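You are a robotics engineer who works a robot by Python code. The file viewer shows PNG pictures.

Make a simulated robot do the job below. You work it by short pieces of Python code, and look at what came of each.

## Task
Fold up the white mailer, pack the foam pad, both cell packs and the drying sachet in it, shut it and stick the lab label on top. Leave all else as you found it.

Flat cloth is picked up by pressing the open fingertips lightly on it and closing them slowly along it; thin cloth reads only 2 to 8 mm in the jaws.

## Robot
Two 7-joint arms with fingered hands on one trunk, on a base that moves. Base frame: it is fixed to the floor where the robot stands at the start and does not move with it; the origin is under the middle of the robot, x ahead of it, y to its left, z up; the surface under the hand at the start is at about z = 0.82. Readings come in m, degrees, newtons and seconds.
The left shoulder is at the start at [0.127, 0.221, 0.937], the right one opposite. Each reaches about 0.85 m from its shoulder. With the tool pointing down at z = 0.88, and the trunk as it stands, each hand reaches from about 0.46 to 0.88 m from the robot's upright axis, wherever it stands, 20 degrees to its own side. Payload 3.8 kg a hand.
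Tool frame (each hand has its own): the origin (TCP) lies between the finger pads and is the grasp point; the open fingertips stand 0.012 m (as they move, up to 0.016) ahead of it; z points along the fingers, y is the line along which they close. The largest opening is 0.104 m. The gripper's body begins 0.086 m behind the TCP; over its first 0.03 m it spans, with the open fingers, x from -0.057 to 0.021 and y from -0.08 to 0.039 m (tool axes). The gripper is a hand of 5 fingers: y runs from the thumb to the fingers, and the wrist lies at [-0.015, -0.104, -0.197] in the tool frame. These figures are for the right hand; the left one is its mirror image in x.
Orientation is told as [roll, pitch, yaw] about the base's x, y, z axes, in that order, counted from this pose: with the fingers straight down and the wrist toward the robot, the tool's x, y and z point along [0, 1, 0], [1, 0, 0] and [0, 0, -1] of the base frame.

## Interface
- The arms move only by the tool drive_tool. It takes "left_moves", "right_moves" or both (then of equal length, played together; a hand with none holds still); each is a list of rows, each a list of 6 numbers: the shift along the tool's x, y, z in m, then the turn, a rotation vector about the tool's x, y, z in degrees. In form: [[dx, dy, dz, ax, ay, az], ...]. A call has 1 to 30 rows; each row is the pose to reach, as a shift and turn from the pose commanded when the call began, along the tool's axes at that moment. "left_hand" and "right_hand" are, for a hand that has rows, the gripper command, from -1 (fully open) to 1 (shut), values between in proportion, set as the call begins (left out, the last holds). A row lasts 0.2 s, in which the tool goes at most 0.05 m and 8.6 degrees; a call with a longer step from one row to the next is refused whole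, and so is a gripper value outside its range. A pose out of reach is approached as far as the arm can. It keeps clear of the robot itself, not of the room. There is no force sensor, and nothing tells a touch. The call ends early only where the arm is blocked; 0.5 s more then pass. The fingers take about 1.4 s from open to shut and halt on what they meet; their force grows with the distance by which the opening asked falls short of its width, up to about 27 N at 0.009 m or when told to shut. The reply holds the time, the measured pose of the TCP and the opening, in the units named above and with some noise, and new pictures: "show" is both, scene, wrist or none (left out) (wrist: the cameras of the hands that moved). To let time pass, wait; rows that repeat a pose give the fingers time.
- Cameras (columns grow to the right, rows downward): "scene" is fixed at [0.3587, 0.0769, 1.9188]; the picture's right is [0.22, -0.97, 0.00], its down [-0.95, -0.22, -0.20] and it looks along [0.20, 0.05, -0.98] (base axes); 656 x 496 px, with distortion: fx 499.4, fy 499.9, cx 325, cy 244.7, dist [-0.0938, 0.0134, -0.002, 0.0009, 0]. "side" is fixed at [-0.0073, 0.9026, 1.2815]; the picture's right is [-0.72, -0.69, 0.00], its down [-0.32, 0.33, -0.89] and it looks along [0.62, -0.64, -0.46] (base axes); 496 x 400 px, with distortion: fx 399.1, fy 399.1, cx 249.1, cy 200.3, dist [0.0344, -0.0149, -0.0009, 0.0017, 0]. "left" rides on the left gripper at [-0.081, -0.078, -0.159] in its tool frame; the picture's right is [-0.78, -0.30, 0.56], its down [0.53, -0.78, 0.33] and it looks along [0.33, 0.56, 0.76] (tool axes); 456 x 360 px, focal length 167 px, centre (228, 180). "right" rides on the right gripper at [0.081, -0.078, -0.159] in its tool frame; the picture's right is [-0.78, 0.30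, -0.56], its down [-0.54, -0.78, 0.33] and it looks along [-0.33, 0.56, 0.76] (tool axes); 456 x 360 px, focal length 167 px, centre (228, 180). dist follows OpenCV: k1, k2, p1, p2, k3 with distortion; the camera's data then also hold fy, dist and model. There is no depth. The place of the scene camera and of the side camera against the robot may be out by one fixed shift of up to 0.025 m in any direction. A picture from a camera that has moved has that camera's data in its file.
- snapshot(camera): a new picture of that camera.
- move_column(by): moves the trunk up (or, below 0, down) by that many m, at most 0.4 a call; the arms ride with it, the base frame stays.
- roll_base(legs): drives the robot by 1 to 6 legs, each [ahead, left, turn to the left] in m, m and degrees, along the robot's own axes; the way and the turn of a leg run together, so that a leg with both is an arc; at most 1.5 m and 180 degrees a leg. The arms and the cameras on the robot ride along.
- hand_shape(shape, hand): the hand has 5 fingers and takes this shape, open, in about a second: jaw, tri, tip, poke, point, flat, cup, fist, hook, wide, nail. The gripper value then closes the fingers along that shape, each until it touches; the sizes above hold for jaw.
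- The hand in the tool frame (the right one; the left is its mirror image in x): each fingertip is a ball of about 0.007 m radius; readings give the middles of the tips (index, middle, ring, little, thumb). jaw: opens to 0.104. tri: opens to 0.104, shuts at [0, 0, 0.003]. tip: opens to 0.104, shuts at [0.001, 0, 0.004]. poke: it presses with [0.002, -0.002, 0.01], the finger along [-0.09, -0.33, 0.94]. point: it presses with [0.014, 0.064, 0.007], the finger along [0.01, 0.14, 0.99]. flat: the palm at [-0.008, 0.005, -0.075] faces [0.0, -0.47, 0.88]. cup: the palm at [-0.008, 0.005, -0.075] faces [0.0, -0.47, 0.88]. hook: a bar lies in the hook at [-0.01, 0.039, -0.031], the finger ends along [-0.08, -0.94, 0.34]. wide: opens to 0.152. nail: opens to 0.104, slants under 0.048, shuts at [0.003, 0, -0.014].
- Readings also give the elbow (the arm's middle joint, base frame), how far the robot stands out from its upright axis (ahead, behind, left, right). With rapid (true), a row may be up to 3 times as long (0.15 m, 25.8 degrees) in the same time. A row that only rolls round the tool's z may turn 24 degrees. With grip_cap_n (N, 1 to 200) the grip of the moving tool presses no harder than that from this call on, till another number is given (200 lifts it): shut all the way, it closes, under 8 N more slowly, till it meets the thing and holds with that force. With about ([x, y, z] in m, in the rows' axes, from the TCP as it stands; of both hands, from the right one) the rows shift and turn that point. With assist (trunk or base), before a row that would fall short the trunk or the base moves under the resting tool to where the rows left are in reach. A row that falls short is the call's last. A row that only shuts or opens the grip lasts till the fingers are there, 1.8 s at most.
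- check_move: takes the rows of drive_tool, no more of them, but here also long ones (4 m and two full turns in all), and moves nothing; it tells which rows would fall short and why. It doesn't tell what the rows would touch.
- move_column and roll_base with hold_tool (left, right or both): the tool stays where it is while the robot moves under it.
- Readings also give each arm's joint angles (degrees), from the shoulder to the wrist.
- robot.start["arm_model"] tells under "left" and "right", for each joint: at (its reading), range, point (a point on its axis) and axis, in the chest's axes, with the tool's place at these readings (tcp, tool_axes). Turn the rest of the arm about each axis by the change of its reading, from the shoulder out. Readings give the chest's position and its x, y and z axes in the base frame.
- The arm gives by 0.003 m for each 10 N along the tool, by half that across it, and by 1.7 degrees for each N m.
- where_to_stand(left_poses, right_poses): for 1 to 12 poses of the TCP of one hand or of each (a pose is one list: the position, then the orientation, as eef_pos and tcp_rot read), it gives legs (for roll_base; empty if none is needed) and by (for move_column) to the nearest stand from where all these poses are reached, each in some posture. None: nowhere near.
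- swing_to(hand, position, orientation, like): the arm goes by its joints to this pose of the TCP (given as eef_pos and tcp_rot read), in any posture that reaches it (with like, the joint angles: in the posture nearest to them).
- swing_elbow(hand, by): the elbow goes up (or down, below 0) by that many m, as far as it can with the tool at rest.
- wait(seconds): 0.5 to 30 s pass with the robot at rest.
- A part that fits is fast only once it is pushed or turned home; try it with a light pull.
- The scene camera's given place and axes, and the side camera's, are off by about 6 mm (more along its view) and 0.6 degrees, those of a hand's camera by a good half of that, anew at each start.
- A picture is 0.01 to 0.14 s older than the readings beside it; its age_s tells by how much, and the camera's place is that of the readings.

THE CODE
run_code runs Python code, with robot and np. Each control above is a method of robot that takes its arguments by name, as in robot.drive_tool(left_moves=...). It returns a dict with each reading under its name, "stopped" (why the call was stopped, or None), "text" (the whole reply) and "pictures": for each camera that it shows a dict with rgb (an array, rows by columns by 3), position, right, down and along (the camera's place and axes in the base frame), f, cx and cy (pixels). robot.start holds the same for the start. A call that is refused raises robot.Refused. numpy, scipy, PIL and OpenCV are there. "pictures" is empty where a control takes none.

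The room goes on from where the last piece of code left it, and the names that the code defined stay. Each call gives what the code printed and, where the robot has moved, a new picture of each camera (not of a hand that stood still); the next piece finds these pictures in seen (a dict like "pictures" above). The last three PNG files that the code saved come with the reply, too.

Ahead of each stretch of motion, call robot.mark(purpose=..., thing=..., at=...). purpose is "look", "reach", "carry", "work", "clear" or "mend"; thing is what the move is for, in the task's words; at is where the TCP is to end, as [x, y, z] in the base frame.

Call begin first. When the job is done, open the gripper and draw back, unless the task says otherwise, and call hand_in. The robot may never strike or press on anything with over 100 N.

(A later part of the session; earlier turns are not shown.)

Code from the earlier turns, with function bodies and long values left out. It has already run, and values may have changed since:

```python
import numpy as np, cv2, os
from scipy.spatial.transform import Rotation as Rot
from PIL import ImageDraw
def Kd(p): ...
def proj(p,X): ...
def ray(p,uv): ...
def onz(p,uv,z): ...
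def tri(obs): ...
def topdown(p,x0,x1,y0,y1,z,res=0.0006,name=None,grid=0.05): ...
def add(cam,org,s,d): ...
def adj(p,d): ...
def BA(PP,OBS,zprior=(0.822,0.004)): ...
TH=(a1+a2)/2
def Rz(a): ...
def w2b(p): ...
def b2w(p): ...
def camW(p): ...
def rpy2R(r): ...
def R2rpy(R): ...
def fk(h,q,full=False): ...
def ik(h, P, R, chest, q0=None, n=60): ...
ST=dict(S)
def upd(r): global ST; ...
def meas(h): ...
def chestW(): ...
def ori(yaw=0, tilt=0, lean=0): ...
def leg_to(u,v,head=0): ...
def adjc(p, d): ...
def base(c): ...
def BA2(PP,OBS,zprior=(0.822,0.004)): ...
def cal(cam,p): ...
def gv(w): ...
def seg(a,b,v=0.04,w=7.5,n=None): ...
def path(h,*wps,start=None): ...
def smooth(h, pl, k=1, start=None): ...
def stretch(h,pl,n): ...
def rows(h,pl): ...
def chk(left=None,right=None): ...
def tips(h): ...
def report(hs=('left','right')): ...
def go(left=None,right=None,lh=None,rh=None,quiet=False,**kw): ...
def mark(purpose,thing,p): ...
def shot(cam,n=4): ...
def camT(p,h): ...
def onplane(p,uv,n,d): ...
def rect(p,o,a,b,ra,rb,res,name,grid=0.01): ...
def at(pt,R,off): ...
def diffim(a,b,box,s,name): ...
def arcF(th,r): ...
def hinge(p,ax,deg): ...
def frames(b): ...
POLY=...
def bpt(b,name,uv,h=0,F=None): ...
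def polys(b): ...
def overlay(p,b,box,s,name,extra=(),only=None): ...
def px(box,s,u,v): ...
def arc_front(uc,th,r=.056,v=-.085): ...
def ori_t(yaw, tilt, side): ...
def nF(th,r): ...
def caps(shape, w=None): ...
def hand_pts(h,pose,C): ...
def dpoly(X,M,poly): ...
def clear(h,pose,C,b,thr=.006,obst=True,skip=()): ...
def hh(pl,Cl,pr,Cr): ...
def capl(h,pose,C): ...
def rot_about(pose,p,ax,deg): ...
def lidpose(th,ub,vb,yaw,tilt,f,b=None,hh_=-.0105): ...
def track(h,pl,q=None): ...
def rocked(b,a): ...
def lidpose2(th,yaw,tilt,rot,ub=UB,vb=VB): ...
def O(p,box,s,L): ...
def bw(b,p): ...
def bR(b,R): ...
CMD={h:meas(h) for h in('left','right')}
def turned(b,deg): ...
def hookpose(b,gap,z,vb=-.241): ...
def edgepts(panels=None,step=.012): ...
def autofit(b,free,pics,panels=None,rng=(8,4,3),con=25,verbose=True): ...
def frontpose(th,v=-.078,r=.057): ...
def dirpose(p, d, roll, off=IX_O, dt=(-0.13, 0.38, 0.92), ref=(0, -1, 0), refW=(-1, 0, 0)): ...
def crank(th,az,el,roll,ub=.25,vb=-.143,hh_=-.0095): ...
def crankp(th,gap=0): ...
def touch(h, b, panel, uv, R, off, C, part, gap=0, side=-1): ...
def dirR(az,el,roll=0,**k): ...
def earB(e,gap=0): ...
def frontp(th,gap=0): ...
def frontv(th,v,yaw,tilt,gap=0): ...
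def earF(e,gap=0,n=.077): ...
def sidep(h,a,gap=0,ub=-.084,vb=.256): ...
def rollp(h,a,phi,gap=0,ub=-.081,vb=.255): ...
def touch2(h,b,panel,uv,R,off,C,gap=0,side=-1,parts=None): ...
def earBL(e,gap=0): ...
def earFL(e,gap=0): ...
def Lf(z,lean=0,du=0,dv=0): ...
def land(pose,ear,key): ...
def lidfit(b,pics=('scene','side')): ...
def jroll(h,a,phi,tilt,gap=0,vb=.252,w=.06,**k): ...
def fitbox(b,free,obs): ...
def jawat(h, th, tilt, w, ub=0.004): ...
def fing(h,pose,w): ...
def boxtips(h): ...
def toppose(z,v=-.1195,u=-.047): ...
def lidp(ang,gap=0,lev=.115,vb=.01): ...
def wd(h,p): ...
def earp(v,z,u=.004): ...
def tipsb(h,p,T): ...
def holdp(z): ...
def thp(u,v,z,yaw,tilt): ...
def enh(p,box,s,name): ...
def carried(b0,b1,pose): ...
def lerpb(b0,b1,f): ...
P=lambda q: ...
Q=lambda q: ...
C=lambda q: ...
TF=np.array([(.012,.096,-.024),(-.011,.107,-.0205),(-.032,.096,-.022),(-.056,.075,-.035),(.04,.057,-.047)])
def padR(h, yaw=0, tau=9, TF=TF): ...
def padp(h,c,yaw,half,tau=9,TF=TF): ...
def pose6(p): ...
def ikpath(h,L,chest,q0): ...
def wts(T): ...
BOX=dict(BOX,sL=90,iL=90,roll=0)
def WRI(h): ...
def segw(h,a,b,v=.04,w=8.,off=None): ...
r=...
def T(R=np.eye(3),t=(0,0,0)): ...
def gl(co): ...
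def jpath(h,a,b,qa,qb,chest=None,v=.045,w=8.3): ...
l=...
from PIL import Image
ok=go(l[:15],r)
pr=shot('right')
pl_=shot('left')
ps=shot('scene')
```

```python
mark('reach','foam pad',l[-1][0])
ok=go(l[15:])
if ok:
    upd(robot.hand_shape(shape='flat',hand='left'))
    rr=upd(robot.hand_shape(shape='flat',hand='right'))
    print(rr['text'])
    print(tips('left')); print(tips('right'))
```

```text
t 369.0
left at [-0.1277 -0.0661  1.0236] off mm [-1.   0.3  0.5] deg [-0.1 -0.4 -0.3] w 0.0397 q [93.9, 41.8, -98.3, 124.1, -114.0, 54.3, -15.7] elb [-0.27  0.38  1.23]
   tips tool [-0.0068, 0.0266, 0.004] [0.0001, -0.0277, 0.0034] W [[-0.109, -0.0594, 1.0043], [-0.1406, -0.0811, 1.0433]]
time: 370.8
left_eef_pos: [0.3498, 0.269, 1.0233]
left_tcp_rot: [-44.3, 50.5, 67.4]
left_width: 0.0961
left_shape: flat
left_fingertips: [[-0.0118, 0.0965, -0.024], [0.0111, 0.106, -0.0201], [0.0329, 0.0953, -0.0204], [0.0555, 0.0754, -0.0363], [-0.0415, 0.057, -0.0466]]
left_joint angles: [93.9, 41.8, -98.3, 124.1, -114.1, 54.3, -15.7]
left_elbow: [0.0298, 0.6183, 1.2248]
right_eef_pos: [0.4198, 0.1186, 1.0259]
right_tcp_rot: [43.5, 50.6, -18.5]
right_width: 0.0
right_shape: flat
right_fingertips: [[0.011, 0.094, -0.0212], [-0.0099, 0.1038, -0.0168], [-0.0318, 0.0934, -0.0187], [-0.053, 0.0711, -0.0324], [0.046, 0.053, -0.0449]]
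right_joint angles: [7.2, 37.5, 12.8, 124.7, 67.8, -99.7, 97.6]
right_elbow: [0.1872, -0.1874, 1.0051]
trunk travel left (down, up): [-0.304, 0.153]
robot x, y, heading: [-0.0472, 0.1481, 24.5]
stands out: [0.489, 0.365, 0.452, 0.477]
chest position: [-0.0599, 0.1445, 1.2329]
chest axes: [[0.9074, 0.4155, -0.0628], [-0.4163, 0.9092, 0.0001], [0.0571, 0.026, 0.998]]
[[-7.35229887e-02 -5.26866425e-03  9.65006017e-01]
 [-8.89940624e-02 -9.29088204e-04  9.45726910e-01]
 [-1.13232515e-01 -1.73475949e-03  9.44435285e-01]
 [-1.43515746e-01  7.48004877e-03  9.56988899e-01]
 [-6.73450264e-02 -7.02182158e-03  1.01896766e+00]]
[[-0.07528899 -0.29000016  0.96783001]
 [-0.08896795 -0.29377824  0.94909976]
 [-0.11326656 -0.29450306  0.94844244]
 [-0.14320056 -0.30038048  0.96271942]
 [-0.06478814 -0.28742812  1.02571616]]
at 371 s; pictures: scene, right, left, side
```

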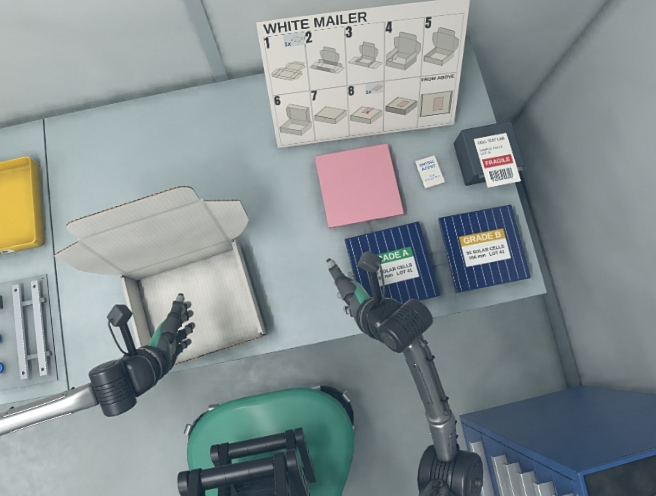

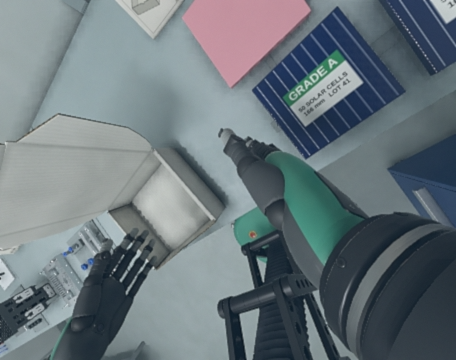

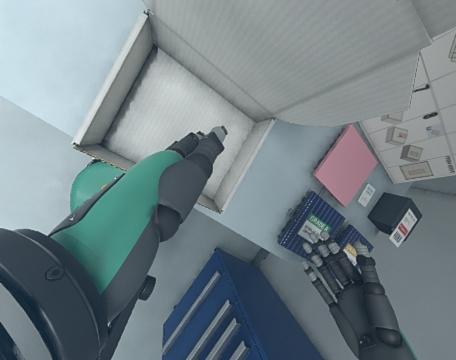

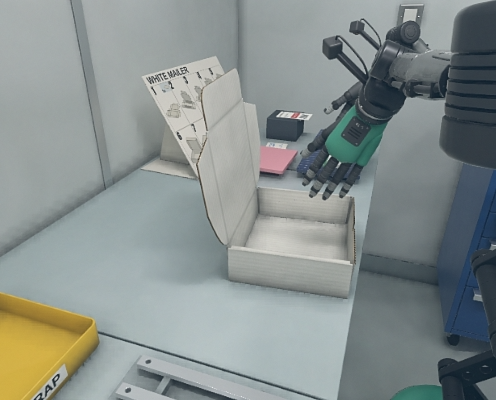

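```python
TF[:]=np.array([[0.0118,0.0965,-0.024],[-0.0111,0.106,-0.0201],[-0.0329,0.0953,-0.0204],[-0.0555,0.0754,-0.0363],[0.0415,0.057,-0.0466]])
CF=caps('flat')
FOAM=np.array([0.128,-0.3906,0.845]); PA=np.array([-0.068,-0.421,0.838]); PB=np.array([-0.068,-0.630,0.839])
cb=bw(BOX,np.array([-0.006,0,0.012]))
print(cb)
for h in('left','right'):
    p=padp(h,FOAM,-1,.091); print(h,(p[0]+(TF*[(-1 if h=='left' else 1),1,1])@p[1].T).round(4))
print(wts([(FOAM,-1),(FOAM+[0,0,.08],-1),(cb,6.6),(cb+[0,0,.09],6.6),(PA,2)]))
print(wts([(FOAM,-1),(FOAM+[0,0,.08],-1),(cb,6.6),(cb+[0,0,.09],6.6)]))
def armclear(h,q,chest,b):
    p,r,pts,ax=fk(h,q,True); P=pts@chest[1].T+chest[0]
    el=P[3]; wr=P[5]; sh=P[1]
    X=np.r_[np.linspace(sh,el,15),np.linspace(el,wr,20)]; F=frames(b)
    d={k:(dpoly(X,F[k],POLY[k])-0.05).min() for k in('lid','tuck','dR','dL')}
    k=min(d,key=d.get); return k,round(d[k]*1000)
print(chestW())
def chest_at(u,v,dz,head=0):
    c=chestW(); x,y,hd=ST['robot x, y, heading']; o=b2w([x,y,0]); Rr=Rz(np.radians(head)+TH-np.radians(hd))
    return (np.array([u,v,0])+Rr@(c[0]-o)+[0,0,dz],Rr@c[1])
for (u,v,dz) in[(-.47,-.235,-.09),(-.47,-.27,-.09),(-.45,-.27,-.05),(-.45,-.30,-.05)]:
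    ch=chest_at(u,v,dz); print('stand',u,v,dz)
    for nm,c,y in(('foam',FOAM,-1),('foam up',FOAM+[0,0,.08],-1),('A',PA,2),('box up',cb+[0,0,.09],6.6),('box',cb,6.6)):
        s=nm
        for h in('left','right'):
            p=padp(h,c,y,.091); q,e,m,el=ik(h,p[0],p[1],ch,ST[h+'_joint angles'],60)
            s+=f' | {q.round().astype(int).tolist()} e{e:.3f} m{m:.0f} el{el.round(2)} {armclear(h,q,ch,BOX)}'
        print(s)
```

```text
[-0.07195868  0.0092294   0.8335    ]
left [[ 0.158  -0.3053  0.8634]
 [ 0.1417 -0.2998  0.845 ]
 [ 0.1174 -0.2994  0.845 ]
 [ 0.0884 -0.2889  0.8593]
 [ 0.1669 -0.3083  0.9169]]
right [[ 0.155  -0.4769  0.8634]
 [ 0.1386 -0.4818  0.845 ]
 [ 0.1143 -0.4814  0.845 ]
 [ 0.0849 -0.4908  0.8593]
 [ 0.164  -0.4742  0.9169]]
legs: [[0.15, -0.225, 0.0]] by: 0.0
legs: [[0.15, -0.225, 0.0]] by: 0.0
(array([-0.55165189, -0.00733729,  1.2329    ]), array([[ 9.97999294e-01,  3.55311919e-03,  6.27398148e-02],
       [-3.52414021e-03,  9.99968852e-01, -3.54463080e-04],
       [-6.28000000e-02,  1.00000000e-04,  9.98000000e-01]]))
stand -0.47 -0.235 -0.09
foam | [87, 14, -89, 72, -95, 56, -51] e0.000 m37 el[-0.16  0.03  1.11] ('dR', 30) | [57, 49, -45, 86, 82, -76, 99] e0.000 m39 el[-0.26 -0.66  1.03] ('dR', 350)
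foam up | [95, 14, -87, 72, -89, 62, -50] e0.000 m37 el[-0.15  0.03  1.15] ('dR', 79) | [70, 52, -52, 87, 89, -80, 103] e0.000 m35 el[-0.25 -0.67  1.08] ('dR', 364)
A | [89, 20, -96, 115, -119, 61, -4] e0.000 m29 el[-0.16  0.06  1.12] ('lid', 177) | [-12, 71, 13, 128, 88, -70, 102] e0.000 m16 el[-0.44 -0.73  1.05] ('dR', 436)
box up | [58, 106, -53, 130, -66, 58, -79] e0.000 m14 el[-0.48  0.27  1.19] ('tuck', 195) | [70, 6, -65, 105, 58, -87, 153] e0.000 m19 el[-0.17 -0.46  1.04] ('dR', 189)
box | [44, 104, -57, 129, -73, 43, -82] e0.000 m15 el[-0.46  0.28  1.19] ('dL', 174) | [46, 1, -58, 104, 37, -89, 140] e0.000 m24 el[-0.24 -0.44  0.93] ('dR', 164)
stand -0.47 -0.27 -0.09
foam | [86, 20, -88, 76, -95, 57, -52] e0.000 m43 el[-0.16  0.03  1.11] ('dR', 31) | [58, 46, -47, 88, 79, -75, 104] e0.000 m40 el[-0.25 -0.68  1.03] ('dR', 350)
foam up | [94, 20, -86, 77, -89, 63, -52] e0.000 m43 el[-0.16  0.03  1.15] ('dR', 80) | [71, 48, -53, 88, 87, -80, 107] e0.000 m35 el[-0.24 -0.69  1.08] ('dR', 364)
A | [86, 27, -93, 120, -119, 63, -7] e0.000 m24 el[-0.17  0.06  1.1 ] ('lid', 188) | [4, 83, -9, 131, 91, -59, 109] e0.000 m13 el[-0.41 -0.78  1.1 ] ('dR', 436)
box up | [59, 109, -55, 126, -61, 59, -87] e0.000 m18 el[-0.49  0.24  1.2 ] ('tuck', 195) | [71, -1, -66, 98, 57, -86, 154] e0.000 m18 el[-0.17 -0.46  1.04] ('dR', 189)
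box | [47, 107, -60, 125, -67, 44, -92] e0.000 m19 el[-0.47  0.24  1.19] ('dL', 174) | [48, -4, -60, 98, 36, -88, 141] e0.000 m19 el[-0.23 -0.44  0.94] ('dR', 164)
stand -0.45 -0.27 -0.05
foam | [82, 22, -88, 81, -100, 54, -49] e0.000 m45 el[-0.15  0.03  1.12] ('dR', 30) | [49, 47, -43, 92, 76, -73, 103] e0.000 m42 el[-0.25 -0.69  1.05] ('dR', 350)
foam up | [90, 23, -87, 83, -94, 60, -48] e0.000 m46 el[-0.14  0.04  1.17] ('tuck', 79) | [62, 51, -50, 94, 84, -77, 108] e0.000 m38 el[-0.24 -0.7   1.09] ('dR', 364)
A | [79, 27, -95, 121, -128, 63, -4] e0.000 m23 el[-0.16  0.06  1.11] ('lid', 176) | [-13, 70, 4, 133, 80, -64, 107] e0.000 m11 el[-0.42 -0.76  1.08] ('dR', 436)
box up | [57, 113, -62, 129, -62, 51, -91] e0.000 m15 el[-0.49  0.23  1.25] ('tuck', 195) | [57, -3, -63, 102, 44, -91, 150] e0.000 m20 el[-0.18 -0.45  1.02] ('dR', 189)
box | [41, 108, -64, 126, -67, 36, -95] e0.000 m18 el[-0.45  0.24  1.24] ('dL', 174) | [36, -6, -58, 99, 25, -88, 135] e0.000 m17 el[-0.26 -0.43  0.94] ('dR', 164)
stand -0.45 -0.3 -0.05
foam | [81, 27, -87, 84, -100, 54, -51] e0.000 m50 el[-0.16  0.03  1.12] ('dR', 32) | [50, 44, -44, 93, 73, -73, 107] e0.000 m42 el[-0.24 -0.7   1.04] ('dR', 350)
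foam up | [89, 28, -86, 86, -93, 60, -50] e0.000 m51 el[-0.15  0.03  1.16] ('dR', 81) | [63, 48, -51, 95, 81, -77, 112] e0.000 m38 el[-0.23 -0.72  1.09] ('dR', 364)
A | [76, 34, -92, 125, -129, 64, -9] e0.000 m19 el[-0.18  0.06  1.1 ] ('dR', 191) | [2, 74, -13, 134, 77, -60, 115] e0.000 m10 el[-0.4  -0.8   1.09] ('dR', 436)
box up | [59, 114, -65, 125, -59, 53, -98] e0.000 m19 el[-0.49  0.2   1.24] ('tuck', 195) | [59, -8, -65, 96, 43, -89, 150] e0.000 m15 el[-0.18 -0.45  1.03] ('dR', 189)
box | [44, 109, -68, 122, -61, 38, -104] e0.000 m22 el[-0.46  0.21  1.24] ('dL', 174) | [38, -10, -60, 93, 25, -86, 137] e0.000 m13 el[-0.25 -0.44  0.96] ('dR', 164)
at 371 s; pictures: scene, side
```

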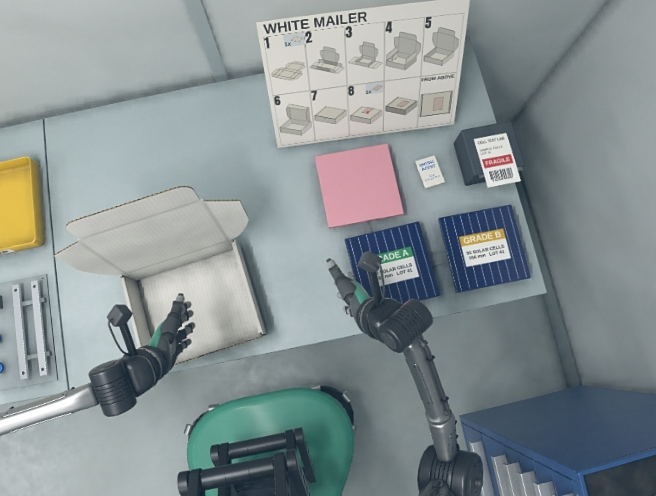

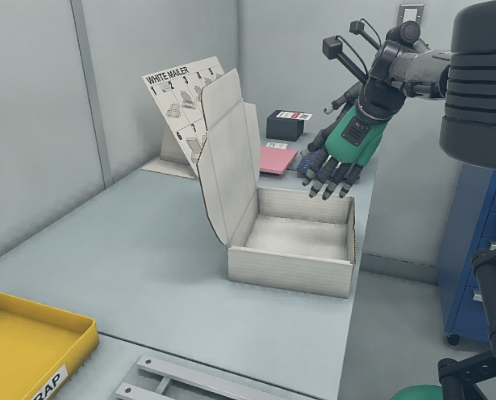

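```python
def wts_at(u,v,dz,T):
    x,y,hd=ST['robot x, y, heading']; o=b2w([x,y,0]); d=np.array([u-o[0],v-o[1],dz])
    return wts([(np.asarray(c)-d,y_) for c,y_ in T])
TT=[(FOAM,-1),(FOAM+[0,0,.08],-1),(cb,6.6),(cb+[0,0,.09],6.6),(PA,2),(PA+[0,0,.09],2)]
for s in[(-.47,-.235,-.09),(-.47,-.235,-.05),(-.45,-.235,0),(-.43,-.235,0),(-.45,-.235,-.05),(-.45,-.26,0),(-.45,-.26,-.05),(-.47,-.26,-.09),(-.47,-.21,-.09)]:
    print(s,wts_at(*s,TT))
print(ST['stands out'])
```

```text
(-0.47, -0.235, -0.09) legs: [[0.075, 0.0, 0.0]] by: 0.0
(-0.47, -0.235, -0.05) legs: [[0.075, 0.0, 0.0]] by: 0.0
(-0.45, -0.235, 0) legs: [[0.075, -0.075, 0.0]] by: 0.1
(-0.43, -0.235, 0) legs: [[0.075, 0.0, 0.0]] by: 0.1
(-0.45, -0.235, -0.05) legs: [[0.075, 0.0, 0.0]] by: 0.1
(-0.45, -0.26, 0) legs: [[0.075, 0.0, 0.0]] by: 0.1
(-0.45, -0.26, -0.05) legs: [[0.075, 0.0, 0.0]] by: 0.1
(-0.47, -0.26, -0.09) legs: [[0.075, 0.0, 0.0]] by: 0.1
(-0.47, -0.21, -0.09) legs: [[0.075, -0.075, 0.0]] by: 0.1
[0.489, 0.365, 0.452, 0.477]
at 371 s; pictures: scene, side
```

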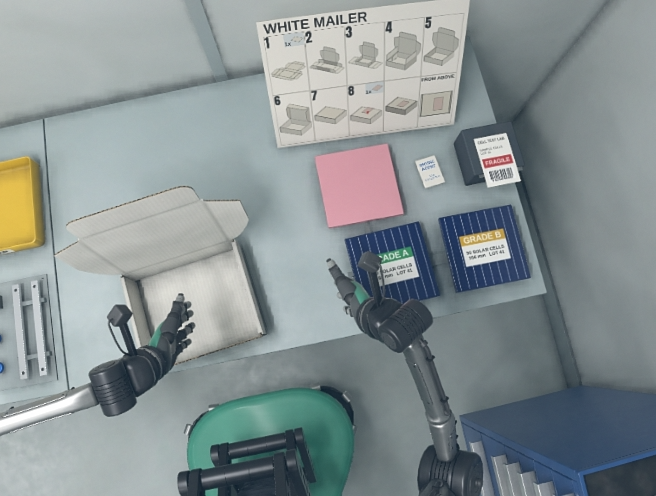

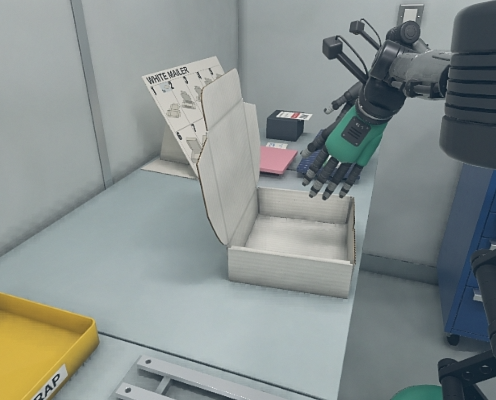

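```python
def wts1(u,v,dz,h,p):
    x,y,hd=ST['robot x, y, heading']; o=b2w([x,y,0]); d=np.array([u-o[0],v-o[1],dz])
    r_=robot.where_to_stand(**{h+'_poses':[pose6((p[0]-d,p[1]))]})
    return 'ok' if (not r_['legs'] and r_['by']==0) else f"{r_['legs']},{r_['by']}"
nm=['foam','foamup','box','boxup','A','Aup']
import time
t0=time.time()
for s in[(-.47,-.235,-.09),(-.47,-.235,0),(-.43,-.235,0),(-.39,-.235,0),(-.43,-.27,-.05)]:
    print(s)
    for h in('left','right'):
        print('  ',h,[(n,wts1(*s,h,padp(h,c,y,.091))) for n,(c,y) in zip(nm,TT)])
print(time.time()-t0)
```

```text
(-0.47, -0.235, -0.09)
   left [('foam', '[[0.075, 0.0, 0.0]],0.0'), ('foamup', '[[0.075, 0.0, 0.0]],0.0'), ('box', 'ok'), ('boxup', 'ok'), ('A', 'ok'), ('Aup', 'ok')]
   right [('foam', 'ok'), ('foamup', 'ok'), ('box', '[],0.1'), ('boxup', '[[0.075, 0.0, 0.0]],0.0'), ('A', 'ok'), ('Aup', 'ok')]
(-0.47, -0.235, 0)
   left [('foam', '[[0.075, 0.0, 0.0]],0.0'), ('foamup', '[[0.075, 0.0, 0.0]],0.0'), ('box', 'ok'), ('boxup', 'ok'), ('A', 'ok'), ('Aup', 'ok')]
   right [('foam', '[],-0.1'), ('foamup', 'ok'), ('box', '[[0.075, 0.0, 0.0]],0.0'), ('boxup', '[],0.1'), ('A', 'ok'), ('Aup', 'ok')]
(-0.43, -0.235, 0)
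   left [('foam', '[],-0.1'), ('foamup', 'ok'), ('box', 'ok'), ('boxup', 'ok'), ('A', 'ok'), ('Aup', 'ok')]
   right [('foam', 'ok'), ('foamup', 'ok'), ('box', 'ok'), ('boxup', '[],0.1'), ('A', 'ok'), ('Aup', 'ok')]
(-0.39, -0.235, 0)
   left [('foam', 'ok'), ('foamup', 'ok'), ('box', 'ok'), ('boxup', 'ok'), ('A', 'ok'), ('Aup', 'ok')]
   right [('foam', 'ok'), ('foamup', 'ok'), ('box', 'ok'), ('boxup', 'ok'), ('A', 'ok'), ('Aup', 'ok')]
(-0.43, -0.27, -0.05)
   left [('foam', 'ok'), ('foamup', 'ok'), ('box', 'ok'), ('boxup', 'ok'), ('A', 'ok'), ('Aup', 'ok')]
   right [('foam', 'ok'), ('foamup', 'ok'), ('box', 'ok'), ('boxup', '[],0.1'), ('A', 'ok'), ('Aup', 'ok')]
24.634093761444092
at 371 s; pictures: scene, side
```

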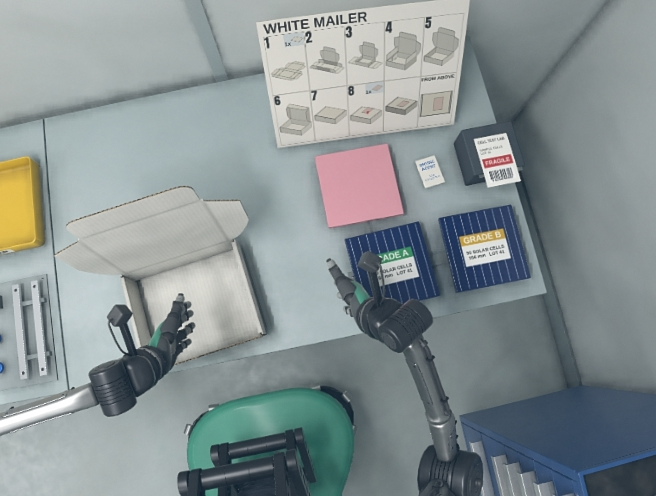

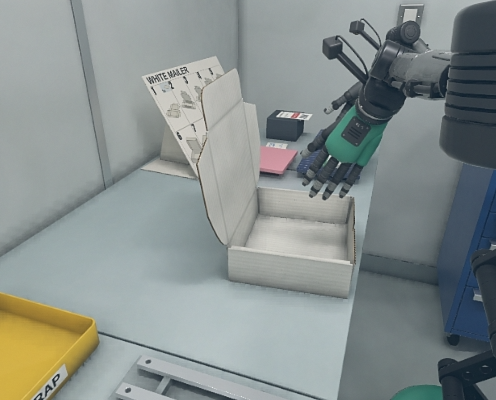

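```python
TT2=TT+[(np.array([-.07,-.30,.925]),3),(np.array([-.07,-.15,.925]),5),(np.array([-.07,-.38,.925]),3),(np.array([-.07,-.08,.925]),3)]
nm2=nm+['m30','m15','m38','m08']
for s in[(-.41,-.235,0),(-.41,-.22,0),(-.41,-.25,0),(-.41,-.235,-.03),(-.42,-.22,-.02)]:
    print(s,wts_at(*s,TT2))
ch=chest_at(-.41,-.235,0)
for h in('left','right'):
    for n,(c,y) in zip(nm2,TT2):
        p=padp(h,c,y,.091); q,e,m,el=ik(h,p[0],p[1],ch,ST[h+'_joint angles'],60)
        sh=ch[1]@np.array([0.0396,0.2211*(1 if h=='left' else -1),0])+ch[0]; w=p[0]+p[1]@WRI(h)
        print(h,n,q.round().astype(int).tolist(),f'e{e:.3f} m{m:.0f}',el.round(2),armclear(h,q,ch,BOX),'wr',w.round(2),round(np.linalg.norm(w-sh),3))
```

```text
(-0.41, -0.235, 0) legs: [[0.0, -0.075, 0.0]] by: 0.1
(-0.41, -0.22, 0) legs: [[0.0, -0.075, 0.0]] by: 0.1
(-0.41, -0.25, 0) legs: [] by: 0.1
(-0.41, -0.235, -0.03) legs: [[0.0, -0.075, 0.0]] by: 0.1
(-0.42, -0.22, -0.02) legs: [[0.0, -0.075, 0.0]] by: 0.1
left foam [77, 19, -91, 84, -110, 51, -39] e0.000 m42 [-0.11  0.05  1.15] ('dR', 26) wr [ 0.04 -0.23  1.09] 0.501
left foamup [86, 20, -90, 89, -103, 56, -38] e0.000 m43 [-0.1   0.06  1.19] ('tuck', 67) wr [ 0.04 -0.23  1.17] 0.485
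left box [26, 108, -62, 132, -80, 22, -86] e0.000 m12 [-0.4   0.27  1.3 ] ('dL', 174) wr [-0.18  0.16  1.08] 0.307
left boxup [48, 117, -67, 139, -69, 37, -89] e0.000 m5 [-0.45  0.26  1.32] ('tuck', 195) wr [-0.18  0.16  1.17] 0.274
left A [73, 19, -100, 119, -140, 64, 4] e0.000 m24 [-0.12  0.06  1.13] ('tuck', 138) wr [-0.16 -0.27  1.09] 0.369
left Aup [91, 19, -98, 124, -123, 64, 8] e0.000 m20 [-0.1   0.05  1.22] ('tuck', 138) wr [-0.16 -0.27  1.18] 0.344
left m30 [75, 47, -87, 141, -126, 68, -7] e0.000 m3 [-0.17  0.18  1.16] ('tuck', 190) wr [-0.16 -0.15  1.17] 0.264
left m15 [46, 87, -58, 144, -110, 53, -37] e0.060 m0 [-0.35  0.28  1.21] ('tuck', 174) wr [-0.17 -0.    1.17] 0.222
left m38 [88, 28, -97, 131, -126, 66, 6] e0.000 m13 [-0.11  0.1   1.2 ] ('tuck', 142) wr [-0.16 -0.23  1.17] 0.313
left m08 [41, 104, -55, 144, -90, 41, -62] e0.017 m0 [-0.4   0.28  1.28] ('tuck', 183) wr [-0.16  0.07  1.17] 0.243
right foam [34, 52, -34, 98, 75, -69, 99] e0.000 m46 [-0.26 -0.67  1.08] ('dR', 350) wr [ 0.04 -0.55  1.09] 0.454
right foamup [46, 59, -40, 102, 83, -72, 105] e0.000 m42 [-0.25 -0.69  1.12] ('dR', 364) wr [ 0.04 -0.55  1.17] 0.436
right box [17, -3, -54, 108, 13, -87, 126] e0.000 m20 [-0.3  -0.41  0.95] ('dR', 164) wr [-0.14 -0.16  1.08] 0.412
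right boxup [34, -2, -58, 114, 26, -97, 140] e0.000 m18 [-0.22 -0.42  0.99] ('dR', 190) wr [-0.14 -0.16  1.17] 0.388
right A [-29, 48, 18, 133, 71, -74, 90] e0.000 m11 [-0.46 -0.68  1.06] ('dR', 436) wr [-0.15 -0.58  1.09] 0.304
right Aup [-27, 54, 30, 139, 82, -83, 100] e0.000 m5 [-0.44 -0.7   1.08] ('dR', 449) wr [-0.15 -0.58  1.18] 0.273
right m30 [12, 71, -21, 144, 71, -67, 129] e0.015 m0 [-0.34 -0.73  1.13] ('dR', 348) wr [-0.15 -0.46  1.17] 0.243
right m15 [30, 29, -46, 137, 44, -93, 139] e0.000 m7 [-0.25 -0.58  1.  ] ('dR', 244) wr [-0.14 -0.31  1.17] 0.284
right m38 [-23, 60, 21, 142, 79, -77, 107] e0.000 m2 [-0.42 -0.71  1.09] ('dR', 414) wr [-0.15 -0.54  1.17] 0.258
right m08 [27, 10, -51, 129, 29, -101, 139] e0.000 m14 [-0.25 -0.48  0.97] ('dR', 215) wr [-0.15 -0.24  1.17] 0.322
at 371 s; pictures: scene, side
```

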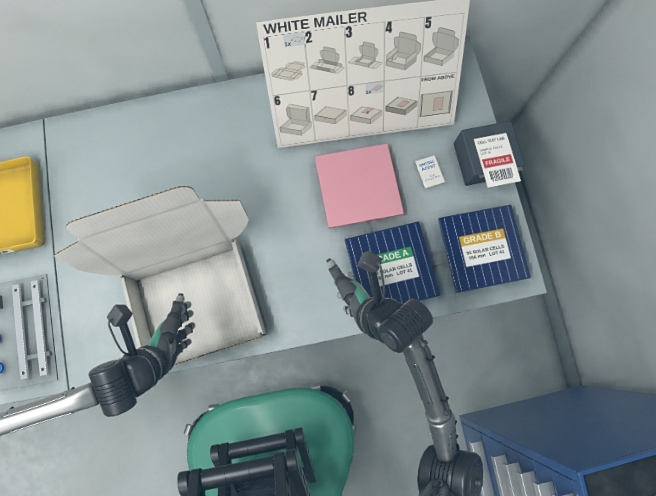

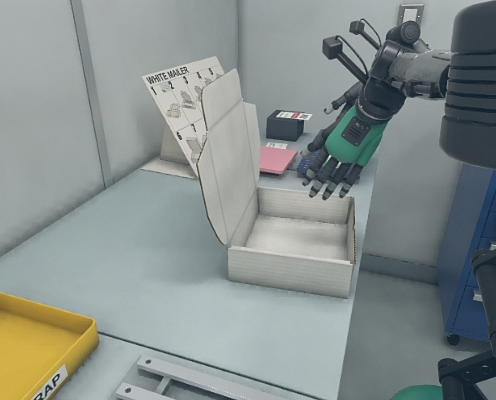

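```python
for s in[(-.43,-.30,0),(-.42,-.30,0),(-.42,-.32,0)]:
    print('foam',s,wts_at(*s,TT[:2]+[(np.array([0.03,-.30,.925]),3),(np.array([0.03,-.22,.925]),6)]))
for s in[(-.52,-.10,0),(-.52,-.06,0),(-.53,-.13,0)]:
    print('box',s,wts_at(*s,TT[2:4]))
for s in[(-.52,-.30,0),(-.52,-.26,0)]:
    print('A',s,wts_at(*s,TT[4:6]))
D=np.array([-.42+.5387,-.30+.0095,0])
for t in np.linspace(0,1,11):
    print(round(t,1),[clear(h,(CMD[h][0]+D*t,CMD[h][1]),CF,BOX,thr=.05,obst=False) for h in('left','right')])
for h in('left','right'):
    p=padp(h,FOAM,-1,.091); X,rr_,N=hand_pts(h,p,CF); i=(X[:,0]+rr_).argmax(); print(h,X[i],N[i],clear(h,p,CF,BOX,thr=.05))
```

```text
foam (-0.43, -0.3, 0) legs: [] by: 0.0
foam (-0.42, -0.3, 0) legs: [] by: 0.0
foam (-0.42, -0.32, 0) legs: [] by: 0.0
box (-0.52, -0.1, 0) legs: [] by: 0.0
box (-0.52, -0.06, 0) legs: [] by: 0.0
box (-0.53, -0.13, 0) legs: [[0.0, 0.075, 0.0]] by: 0.0
A (-0.52, -0.3, 0) legs: [] by: 0.0
A (-0.52, -0.26, 0) legs: [] by: 0.0
0.0 [{}, {}]
0.1 [{}, {}]
0.2 [{}, {}]
0.3 [{'finger/sR': 47, 'finger/iR': 48}, {}]
0.4 [{'finger/oR': 44, 'finger/sR': 44, 'finger/iR': 45}, {}]
0.5 [{}, {}]
0.6 [{}, {}]
0.7 [{}, {}]
0.8 [{}, {}]
0.9 [{}, {}]
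1.0 [{}, {}]
left [ 0.1655456  -0.30759587  0.91647192] thumb {'finger/foam': -2, 'finger/table': 17}
right [ 0.16262593 -0.47486388  0.91647192] thumb {'finger/foam': -2, 'finger/table': 17}
at 371 s; pictures: scene, side
```

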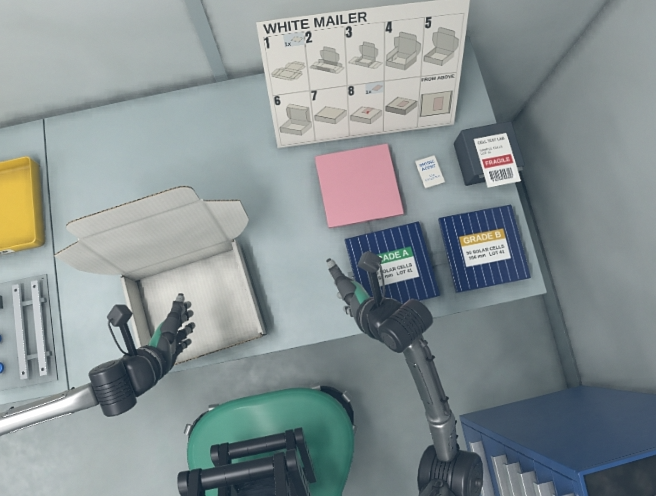

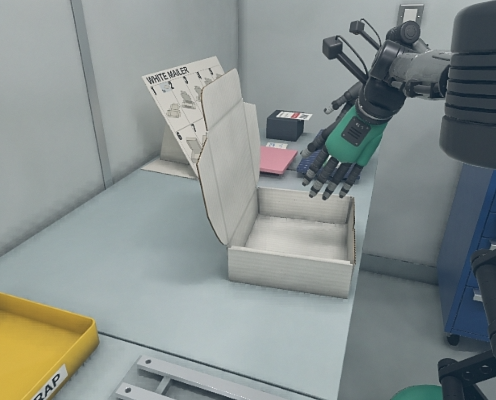

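```python
def baseT():
    x,y,hd=ST['robot x, y, heading']; return b2w([x,y,0])*[1,1,0],Rz(np.radians(hd)-TH)
def roll(u,v,head=0,legs=None):
    o0,B0=baseT(); r_=upd(robot.roll_base(legs=legs or [leg_to(u,v,head)])); o1,B1=baseT()
    for h in CMD: CMD[h]=(o1+B1@B0.T@(CMD[h][0]-o0),B1@B0.T@CMD[h][1])
    print('stopped',r_['stopped'],'stand',o1.round(4),round(np.degrees(np.arctan2(B1[1,0],B1[0,0])),2),'t',ST['time']); report(); return r_
def ridden(p,u,v,head=0):
    o0,B0=baseT(); B1=Rz(np.radians(head)); return (np.array([u,v,0])+B1@B0.T@(p[0]-o0),B1@B0.T@p[1])
print(leg_to(-.43,-.30,0))
mark('reach','foam pad',padp('right',FOAM,-1,.1)[0])
rr=roll(-.43,-.30,0)
print(ST['right_fingertips'],ST['left_fingertips'],ST['right_width'])
```

```text
[0.10938763351890092, -0.29031222886983304, 0.30544614065499687]
stopped None stand [-0.4323 -0.2962  0.    ] 0.19 t 373.6
left at [-0.0201 -0.353   1.0222] off mm [-0.3 -3.4 -0.9] deg [-0.  -0.3 -0.5] w 0.0961 q [94.0, 41.8, -98.3, 124.1, -113.9, 54.5, -15.7] elb [-0.16  0.1   1.23]
   tips tool [-0.0118, 0.0965, -0.024] [-0.0415, 0.057, -0.0466] W [[0.0338, -0.2918, 0.9641], [0.04, -0.2938, 1.018]]
right at [-0.02   -0.5204  1.0249] off mm [-1.6 -3.7  1.8] deg [ 0.   0.1 -0.3] w 0.0 q [7.2, 37.5, 12.8, 124.7, 67.8, -99.7, 97.6] elb [-0.36 -0.7   1.01]
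   tips tool [0.0104, 0.0929, -0.0214] [0.0407, 0.0576, -0.0473] W [[0.031, -0.5778, 0.9674], [0.0399, -0.5804, 1.0198]]
[[0.0104, 0.0929, -0.0214], [-0.0105, 0.1066, -0.0187], [-0.0322, 0.0985, -0.0243], [-0.0546, 0.0745, -0.0336], [0.0407, 0.0576, -0.0473]] [[-0.0118, 0.0965, -0.024], [0.0111, 0.106, -0.0201], [0.033, 0.0968, -0.0247], [0.0555, 0.0754, -0.0363], [-0.0415, 0.057, -0.0466]] 0.0
at 374 s; pictures: scene, right, left, side
```

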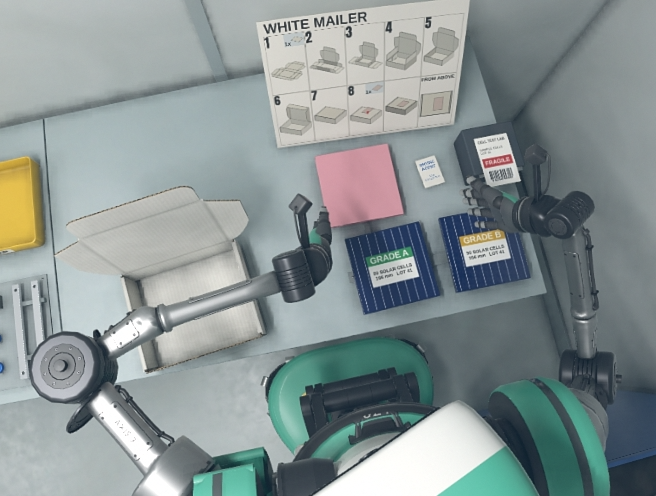

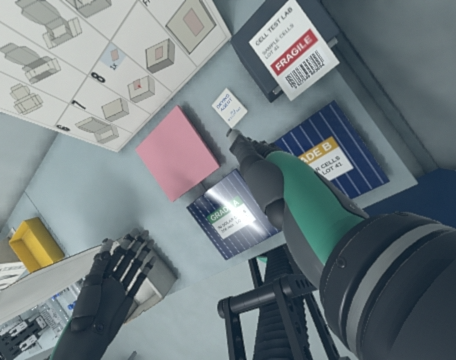

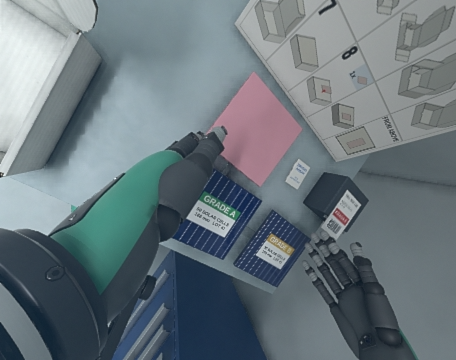

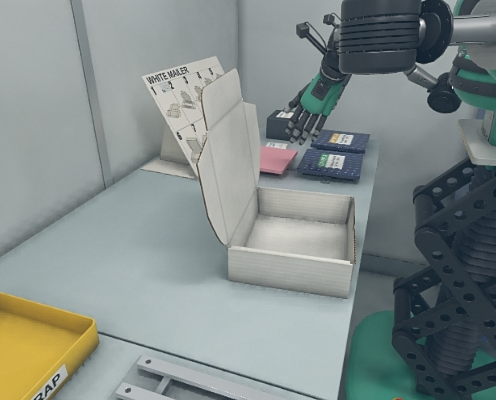

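```python
rr=upd(robot.wait(seconds=0.5)); print(rr['text']); report()
for h in('left','right'):
    c=robot.check_move(**{h+'_moves':[[0,0,0,0,0,0]]}); print(c.keys()); print(c['text'])
    print(w2b(CMD[h][0]+np.array(ST[h+'_fingertips'])@CMD[h][1].T).round(4))
```

```text
time: 374.1
left_eef_pos: [0.5678, 0.0534, 1.0221]
left_tcp_rot: [-43.9, 50.4, 67.7]
left_width: 0.0961
left_shape: flat
left_fingertips: [[-0.0118, 0.0965, -0.024], [0.0111, 0.106, -0.0201], [0.033, 0.0968, -0.0247], [0.0555, 0.0754, -0.0363], [-0.0415, 0.057, -0.0466]]
left_joint angles: [94.0, 41.8, -98.3, 124.1, -113.9, 54.5, -15.7]
left_elbow: [0.2475, 0.402, 1.2319]
right_eef_pos: [0.6383, -0.0984, 1.0247]
right_tcp_rot: [43.6, 50.6, -18.0]
right_width: 0.0
right_shape: flat
right_fingertips: [[0.0104, 0.0929, -0.0214], [-0.0105, 0.1066, -0.0187], [-0.0322, 0.0985, -0.0243], [-0.0546, 0.0745, -0.0336], [0.0407, 0.0576, -0.0473]]
right_joint angles: [7.2, 37.5, 12.8, 124.7, 67.8, -99.7, 97.6]
right_elbow: [0.4047, -0.4063, 1.0069]
trunk travel left (down, up): [-0.304, 0.152]
robot x, y, heading: [0.1695, -0.0675, 25.0]
stands out: [0.486, 0.38, 0.452, 0.476]
chest position: [0.1582, -0.0722, 1.2327]
chest axes: [[0.9056, 0.4194, -0.0627], [-0.4203, 0.9074, 0.0], [0.0569, 0.0263, 0.998]]
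left at [-0.0201 -0.3534  1.0221] off mm [-0.2 -3.8 -1. ] deg [-0.  -0.3 -0.5] w 0.0961 q [94.0, 41.8, -98.3, 124.1, -113.9, 54.5, -15.7] elb [-0.16  0.1   1.23]
   tips tool [-0.0118, 0.0965, -0.024] [-0.0415, 0.057, -0.0466] W [[0.0338, -0.2922, 0.964], [0.0401, -0.2942, 1.0179]]
right at [-0.0198 -0.5207  1.0247] off mm [-1.4 -4.   1.6] deg [ 0.  -0.  -0.2] w 0.0 q [7.2, 37.5, 12.8, 124.7, 67.8, -99.7, 97.6] elb [-0.36 -0.7   1.01]
   tips tool [0.0104, 0.0929, -0.0214] [0.0407, 0.0576, -0.0473] W [[0.0314, -0.578, 0.9673], [0.0402, -0.5806, 1.0197]]
dict_keys(['stopped', 'text', 'every row is in reach', 'left fingertips at the last pose, as now bent (base frame)', 'pictures'])
every row is in reach
left fingertips at the last pose, as now bent (base frame): [[0.59, 0.131, 0.965], [0.574, 0.129, 0.945], [0.551, 0.122, 0.944], [0.522, 0.113, 0.957], [0.596, 0.132, 1.019]]
[[0.5887 0.1352 0.9647]
 [0.5727 0.1325 0.9455]
 [0.5495 0.1256 0.9452]
 [0.5199 0.1168 0.9572]
 [0.5955 0.1362 1.0186]]
dict_keys(['stopped', 'text', 'every row is in reach', 'right fingertips at the last pose, as now bent (base frame)', 'pictures'])
every row is in reach
right fingertips at the last pose, as now bent (base frame): [[0.709, -0.127, 0.967], [0.701, -0.139, 0.947], [0.681, -0.153, 0.946], [0.653, -0.169, 0.959], [0.718, -0.126, 1.02]]
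[[ 0.7084 -0.1245  0.9657]
 [ 0.7006 -0.1359  0.9447]
 [ 0.6817 -0.1504  0.944 ]
 [ 0.6539 -0.1652  0.9571]
 [ 0.7175 -0.1231  1.0181]]
at 374 s; pictures: scene, side
```

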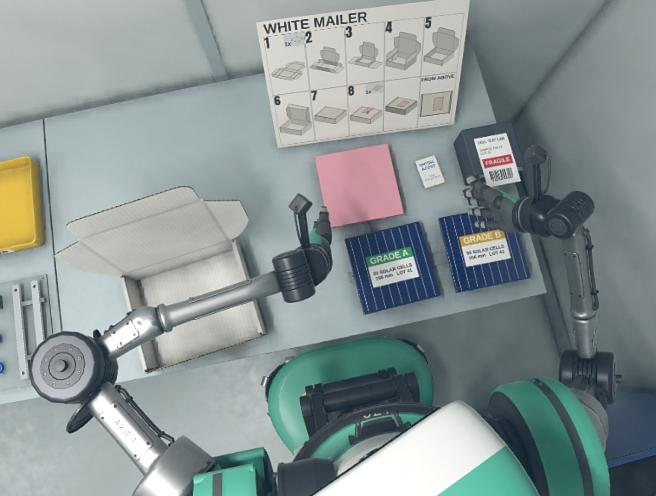

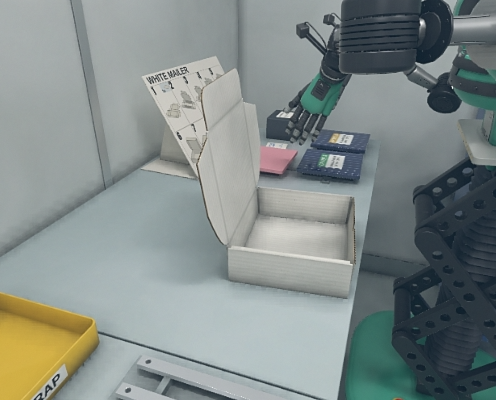

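```python
def sync(h):
    # commanded pose from check_move's fingertip forecast
    Tt=np.array(ST[h+'_fingertips']); A=[];B=[]
    for d in([0,0,0],[.06,0,0],[-.06,0,0],[0,.06,0],[0,-.06,0],[0,0,.06],[0,0,-.06]):
        c=robot.check_move(**{h+'_moves':[d+[0,0,0]]}); k=[k for k in c if 'fingertips' in k]
        if not k or not c.get('every row is in reach'): continue
        A.append(Tt+d); B.append(b2w(np.array(c[k[0]])))
    A=np.concatenate(A);B=np.concatenate(B); a,b=A.mean(0),B.mean(0)
    R_=Rot.align_vectors(B-b,A-a)[0].as_matrix(); p_=b-R_@a
    print(h,'n',len(A),'res',np.abs(A@R_.T+p_-B).max().round(4),'dp',((p_-CMD[h][0])*1000).round(1),'dR',np.degrees(Rot.from_matrix(R_@CMD[h][1].T).as_rotvec()).round(2))
    return p_,R_
for h in('left','right'): CMD[h]=sync(h)
report()
pr=shot('right'); pl_=shot('left'); ps=shot('scene')
FC=np.array([(0.2125,-0.3078,.851),(0.2108,-0.4765,.851),(0.043,-0.4731,.851),(0.046,-0.3048,.851)])
AC=np.array([(0.0129,-0.3341,.848),(0.0195,-0.5021,.848),(-0.1488,-0.5079,.848),(-0.1554,-0.3397,.848)])
BC=np.array([(0.0161,-0.5461,.849),(0.0152,-0.7167,.849),(-0.1536,-0.7126,.849),(-0.1501,-0.5438,.849)])
from PIL import ImageDraw
def draw(p,box,s,name,polys=(),pts=()):
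    im=Image.fromarray(p['rgb'].astype('uint8')).crop(box); im=im.resize((int(im.width*s),int(im.height*s)),Image.LANCZOS); d=ImageDraw.Draw(im)
    def P(X): 
        u=np.array([np.ravel(proj(p,np.asarray(x,float)))[:2] for x in X]); return [tuple((x+.5-box[:2])*s) for x in u]
    for q in polys:
        q=np.asarray(q); X=np.concatenate([np.linspace(a,b,6) for a,b in zip(q,np.roll(q,-1,0))]); d.line(P(X),fill=(255,255,0),width=1)
    for x in pts:
        (a,b),=P([x]); d.ellipse((a-3,b-3,a+3,b+3),outline=(255,0,0))
    im.save(name)
draw(pr,(120,0,400,270),4,'/tmp/a.png',[FC,AC,BC],tips('left'))
draw(pl_,(150,60,380,300),4.5,'/tmp/b.png',[FC,AC,BC],tips('right'))
```

```text
Traceback (most recent call last):
  File "code214", line 13, in <module>
    for h in('left','right'): CMD[h]=sync(h)
                                     ~~~~^^^
  File "code214", line 9, in sync
    A=np.concatenate(A);B=np.concatenate(B); a,b=A.mean(0),B.mean(0)
ValueError: need at least one array to concatenate
at 374 s; pictures: scene, side
```

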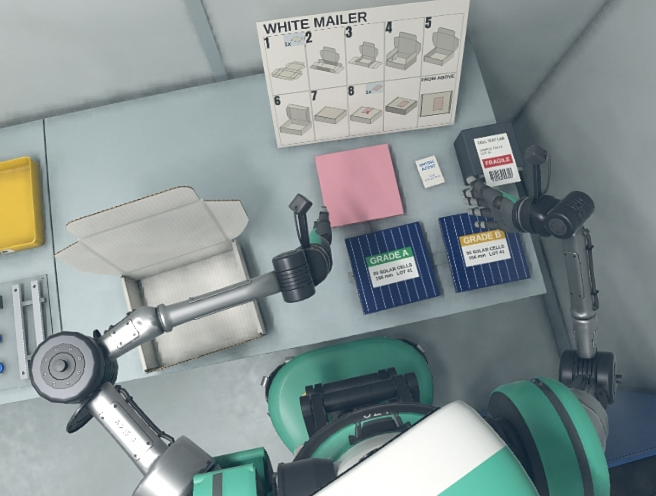

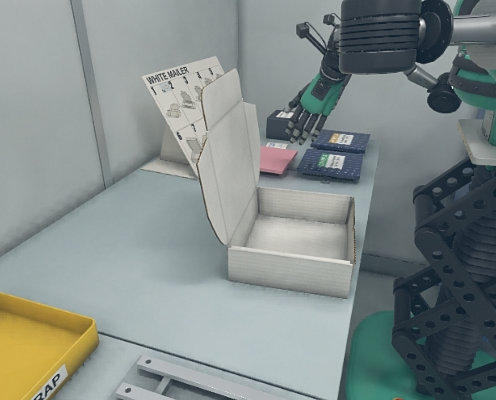

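```python
def sync(h):
    Tt=np.array(ST[h+'_fingertips']); A=[];B=[]
    for d in([0,0,0],[.06,0,0],[-.06,0,0],[0,.06,0],[0,-.06,0],[0,0,.06],[0,0,-.06]):
        c=robot.check_move(**{h+'_moves':[d+[0,0,0]]}); k=[k for k in c if 'fingertips' in k]
        if not k or 'every row is in reach' not in c['text']: continue
        A.append(Tt+d); B.append(b2w(np.array(c[k[0]])))
    A=np.concatenate(A);B=np.concatenate(B); a,b=A.mean(0),B.mean(0)
    R_=Rot.align_vectors(B-b,A-a)[0].as_matrix(); p_=b-R_@a
    print(h,'n',len(A),'res',np.abs(A@R_.T+p_-B).max().round(4),'dp',((p_-CMD[h][0])*1000).round(1),'dR',np.degrees(Rot.from_matrix(R_@CMD[h][1].T).as_rotvec()).round(2))
    return p_,R_
for h in('left','right'): CMD[h]=sync(h)
report()
pr=shot('right'); pl_=shot('left'); ps=shot('scene')
FC=np.array([(0.2125,-0.3078,.851),(0.2108,-0.4765,.851),(0.043,-0.4731,.851),(0.046,-0.3048,.851)])
AC=np.array([(0.0129,-0.3341,.848),(0.0195,-0.5021,.848),(-0.1488,-0.5079,.848),(-0.1554,-0.3397,.848)])
BC=np.array([(0.0161,-0.5461,.849),(0.0152,-0.7167,.849),(-0.1536,-0.7126,.849),(-0.1501,-0.5438,.849)])
from PIL import ImageDraw
def draw(p,box,s,name,polys=(),pts=()):
    im=Image.fromarray(p['rgb'].astype('uint8')).crop(box); im=im.resize((int(im.width*s),int(im.height*s)),Image.LANCZOS); d=ImageDraw.Draw(im)
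    def P(X): 
        u=np.array([np.ravel(proj(p,np.asarray(x,float)))[:2] for x in X]); return [tuple((x+.5-box[:2])*s) for x in u]
    for q in polys:
        q=np.asarray(q); X=np.concatenate([np.linspace(a,b,6) for a,b in zip(q,np.roll(q,-1,0))]); d.line(P(X),fill=(255,255,0),width=1)
    for x in pts:
        (a,b),=P([x]); d.ellipse((a-3,b-3,a+3,b+3),outline=(255,0,0))
    im.save(name)
draw(pr,(100,0,400,290),4,'/tmp/a.png',[FC,AC,BC],tips('left'))
draw(pl_,(150,60,380,300),4.5,'/tmp/b.png',[FC,AC,BC],tips('right'))
```

```text
left n 35 res 0.0012 dp [-1.  -3.5 -0.6] dR [-0.21 -0.51 -0.25]
right n 35 res 0.0011 dp [-1.2 -2.9  2.3] dR [-0.01  0.07 -0.08]
left at [-0.0201 -0.3534  1.0221] off mm [ 0.8 -0.2 -0.3] deg [ 0.2  0.2 -0.3] w 0.0961 q [94.0, 41.8, -98.3, 124.1, -113.9, 54.5, -15.7] elb [-0.16  0.1   1.23]
   tips tool [-0.0118, 0.0965, -0.024] [-0.0415, 0.057, -0.0466] W [[0.0338, -0.2922, 0.964], [0.0401, -0.2942, 1.0179]]
right at [-0.0198 -0.5207  1.0247] off mm [-0.2 -1.1 -0.6] deg [ 0.  -0.1 -0.1] w 0.0 q [7.2, 37.5, 12.8, 124.7, 67.8, -99.7, 97.6] elb [-0.36 -0.7   1.01]
   tips tool [0.0104, 0.0929, -0.0214] [0.0407, 0.0576, -0.0473] W [[0.0314, -0.578, 0.9673], [0.0402, -0.5806, 1.0197]]
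at 374 s; pictures: scene, side, a.png, b.png
```

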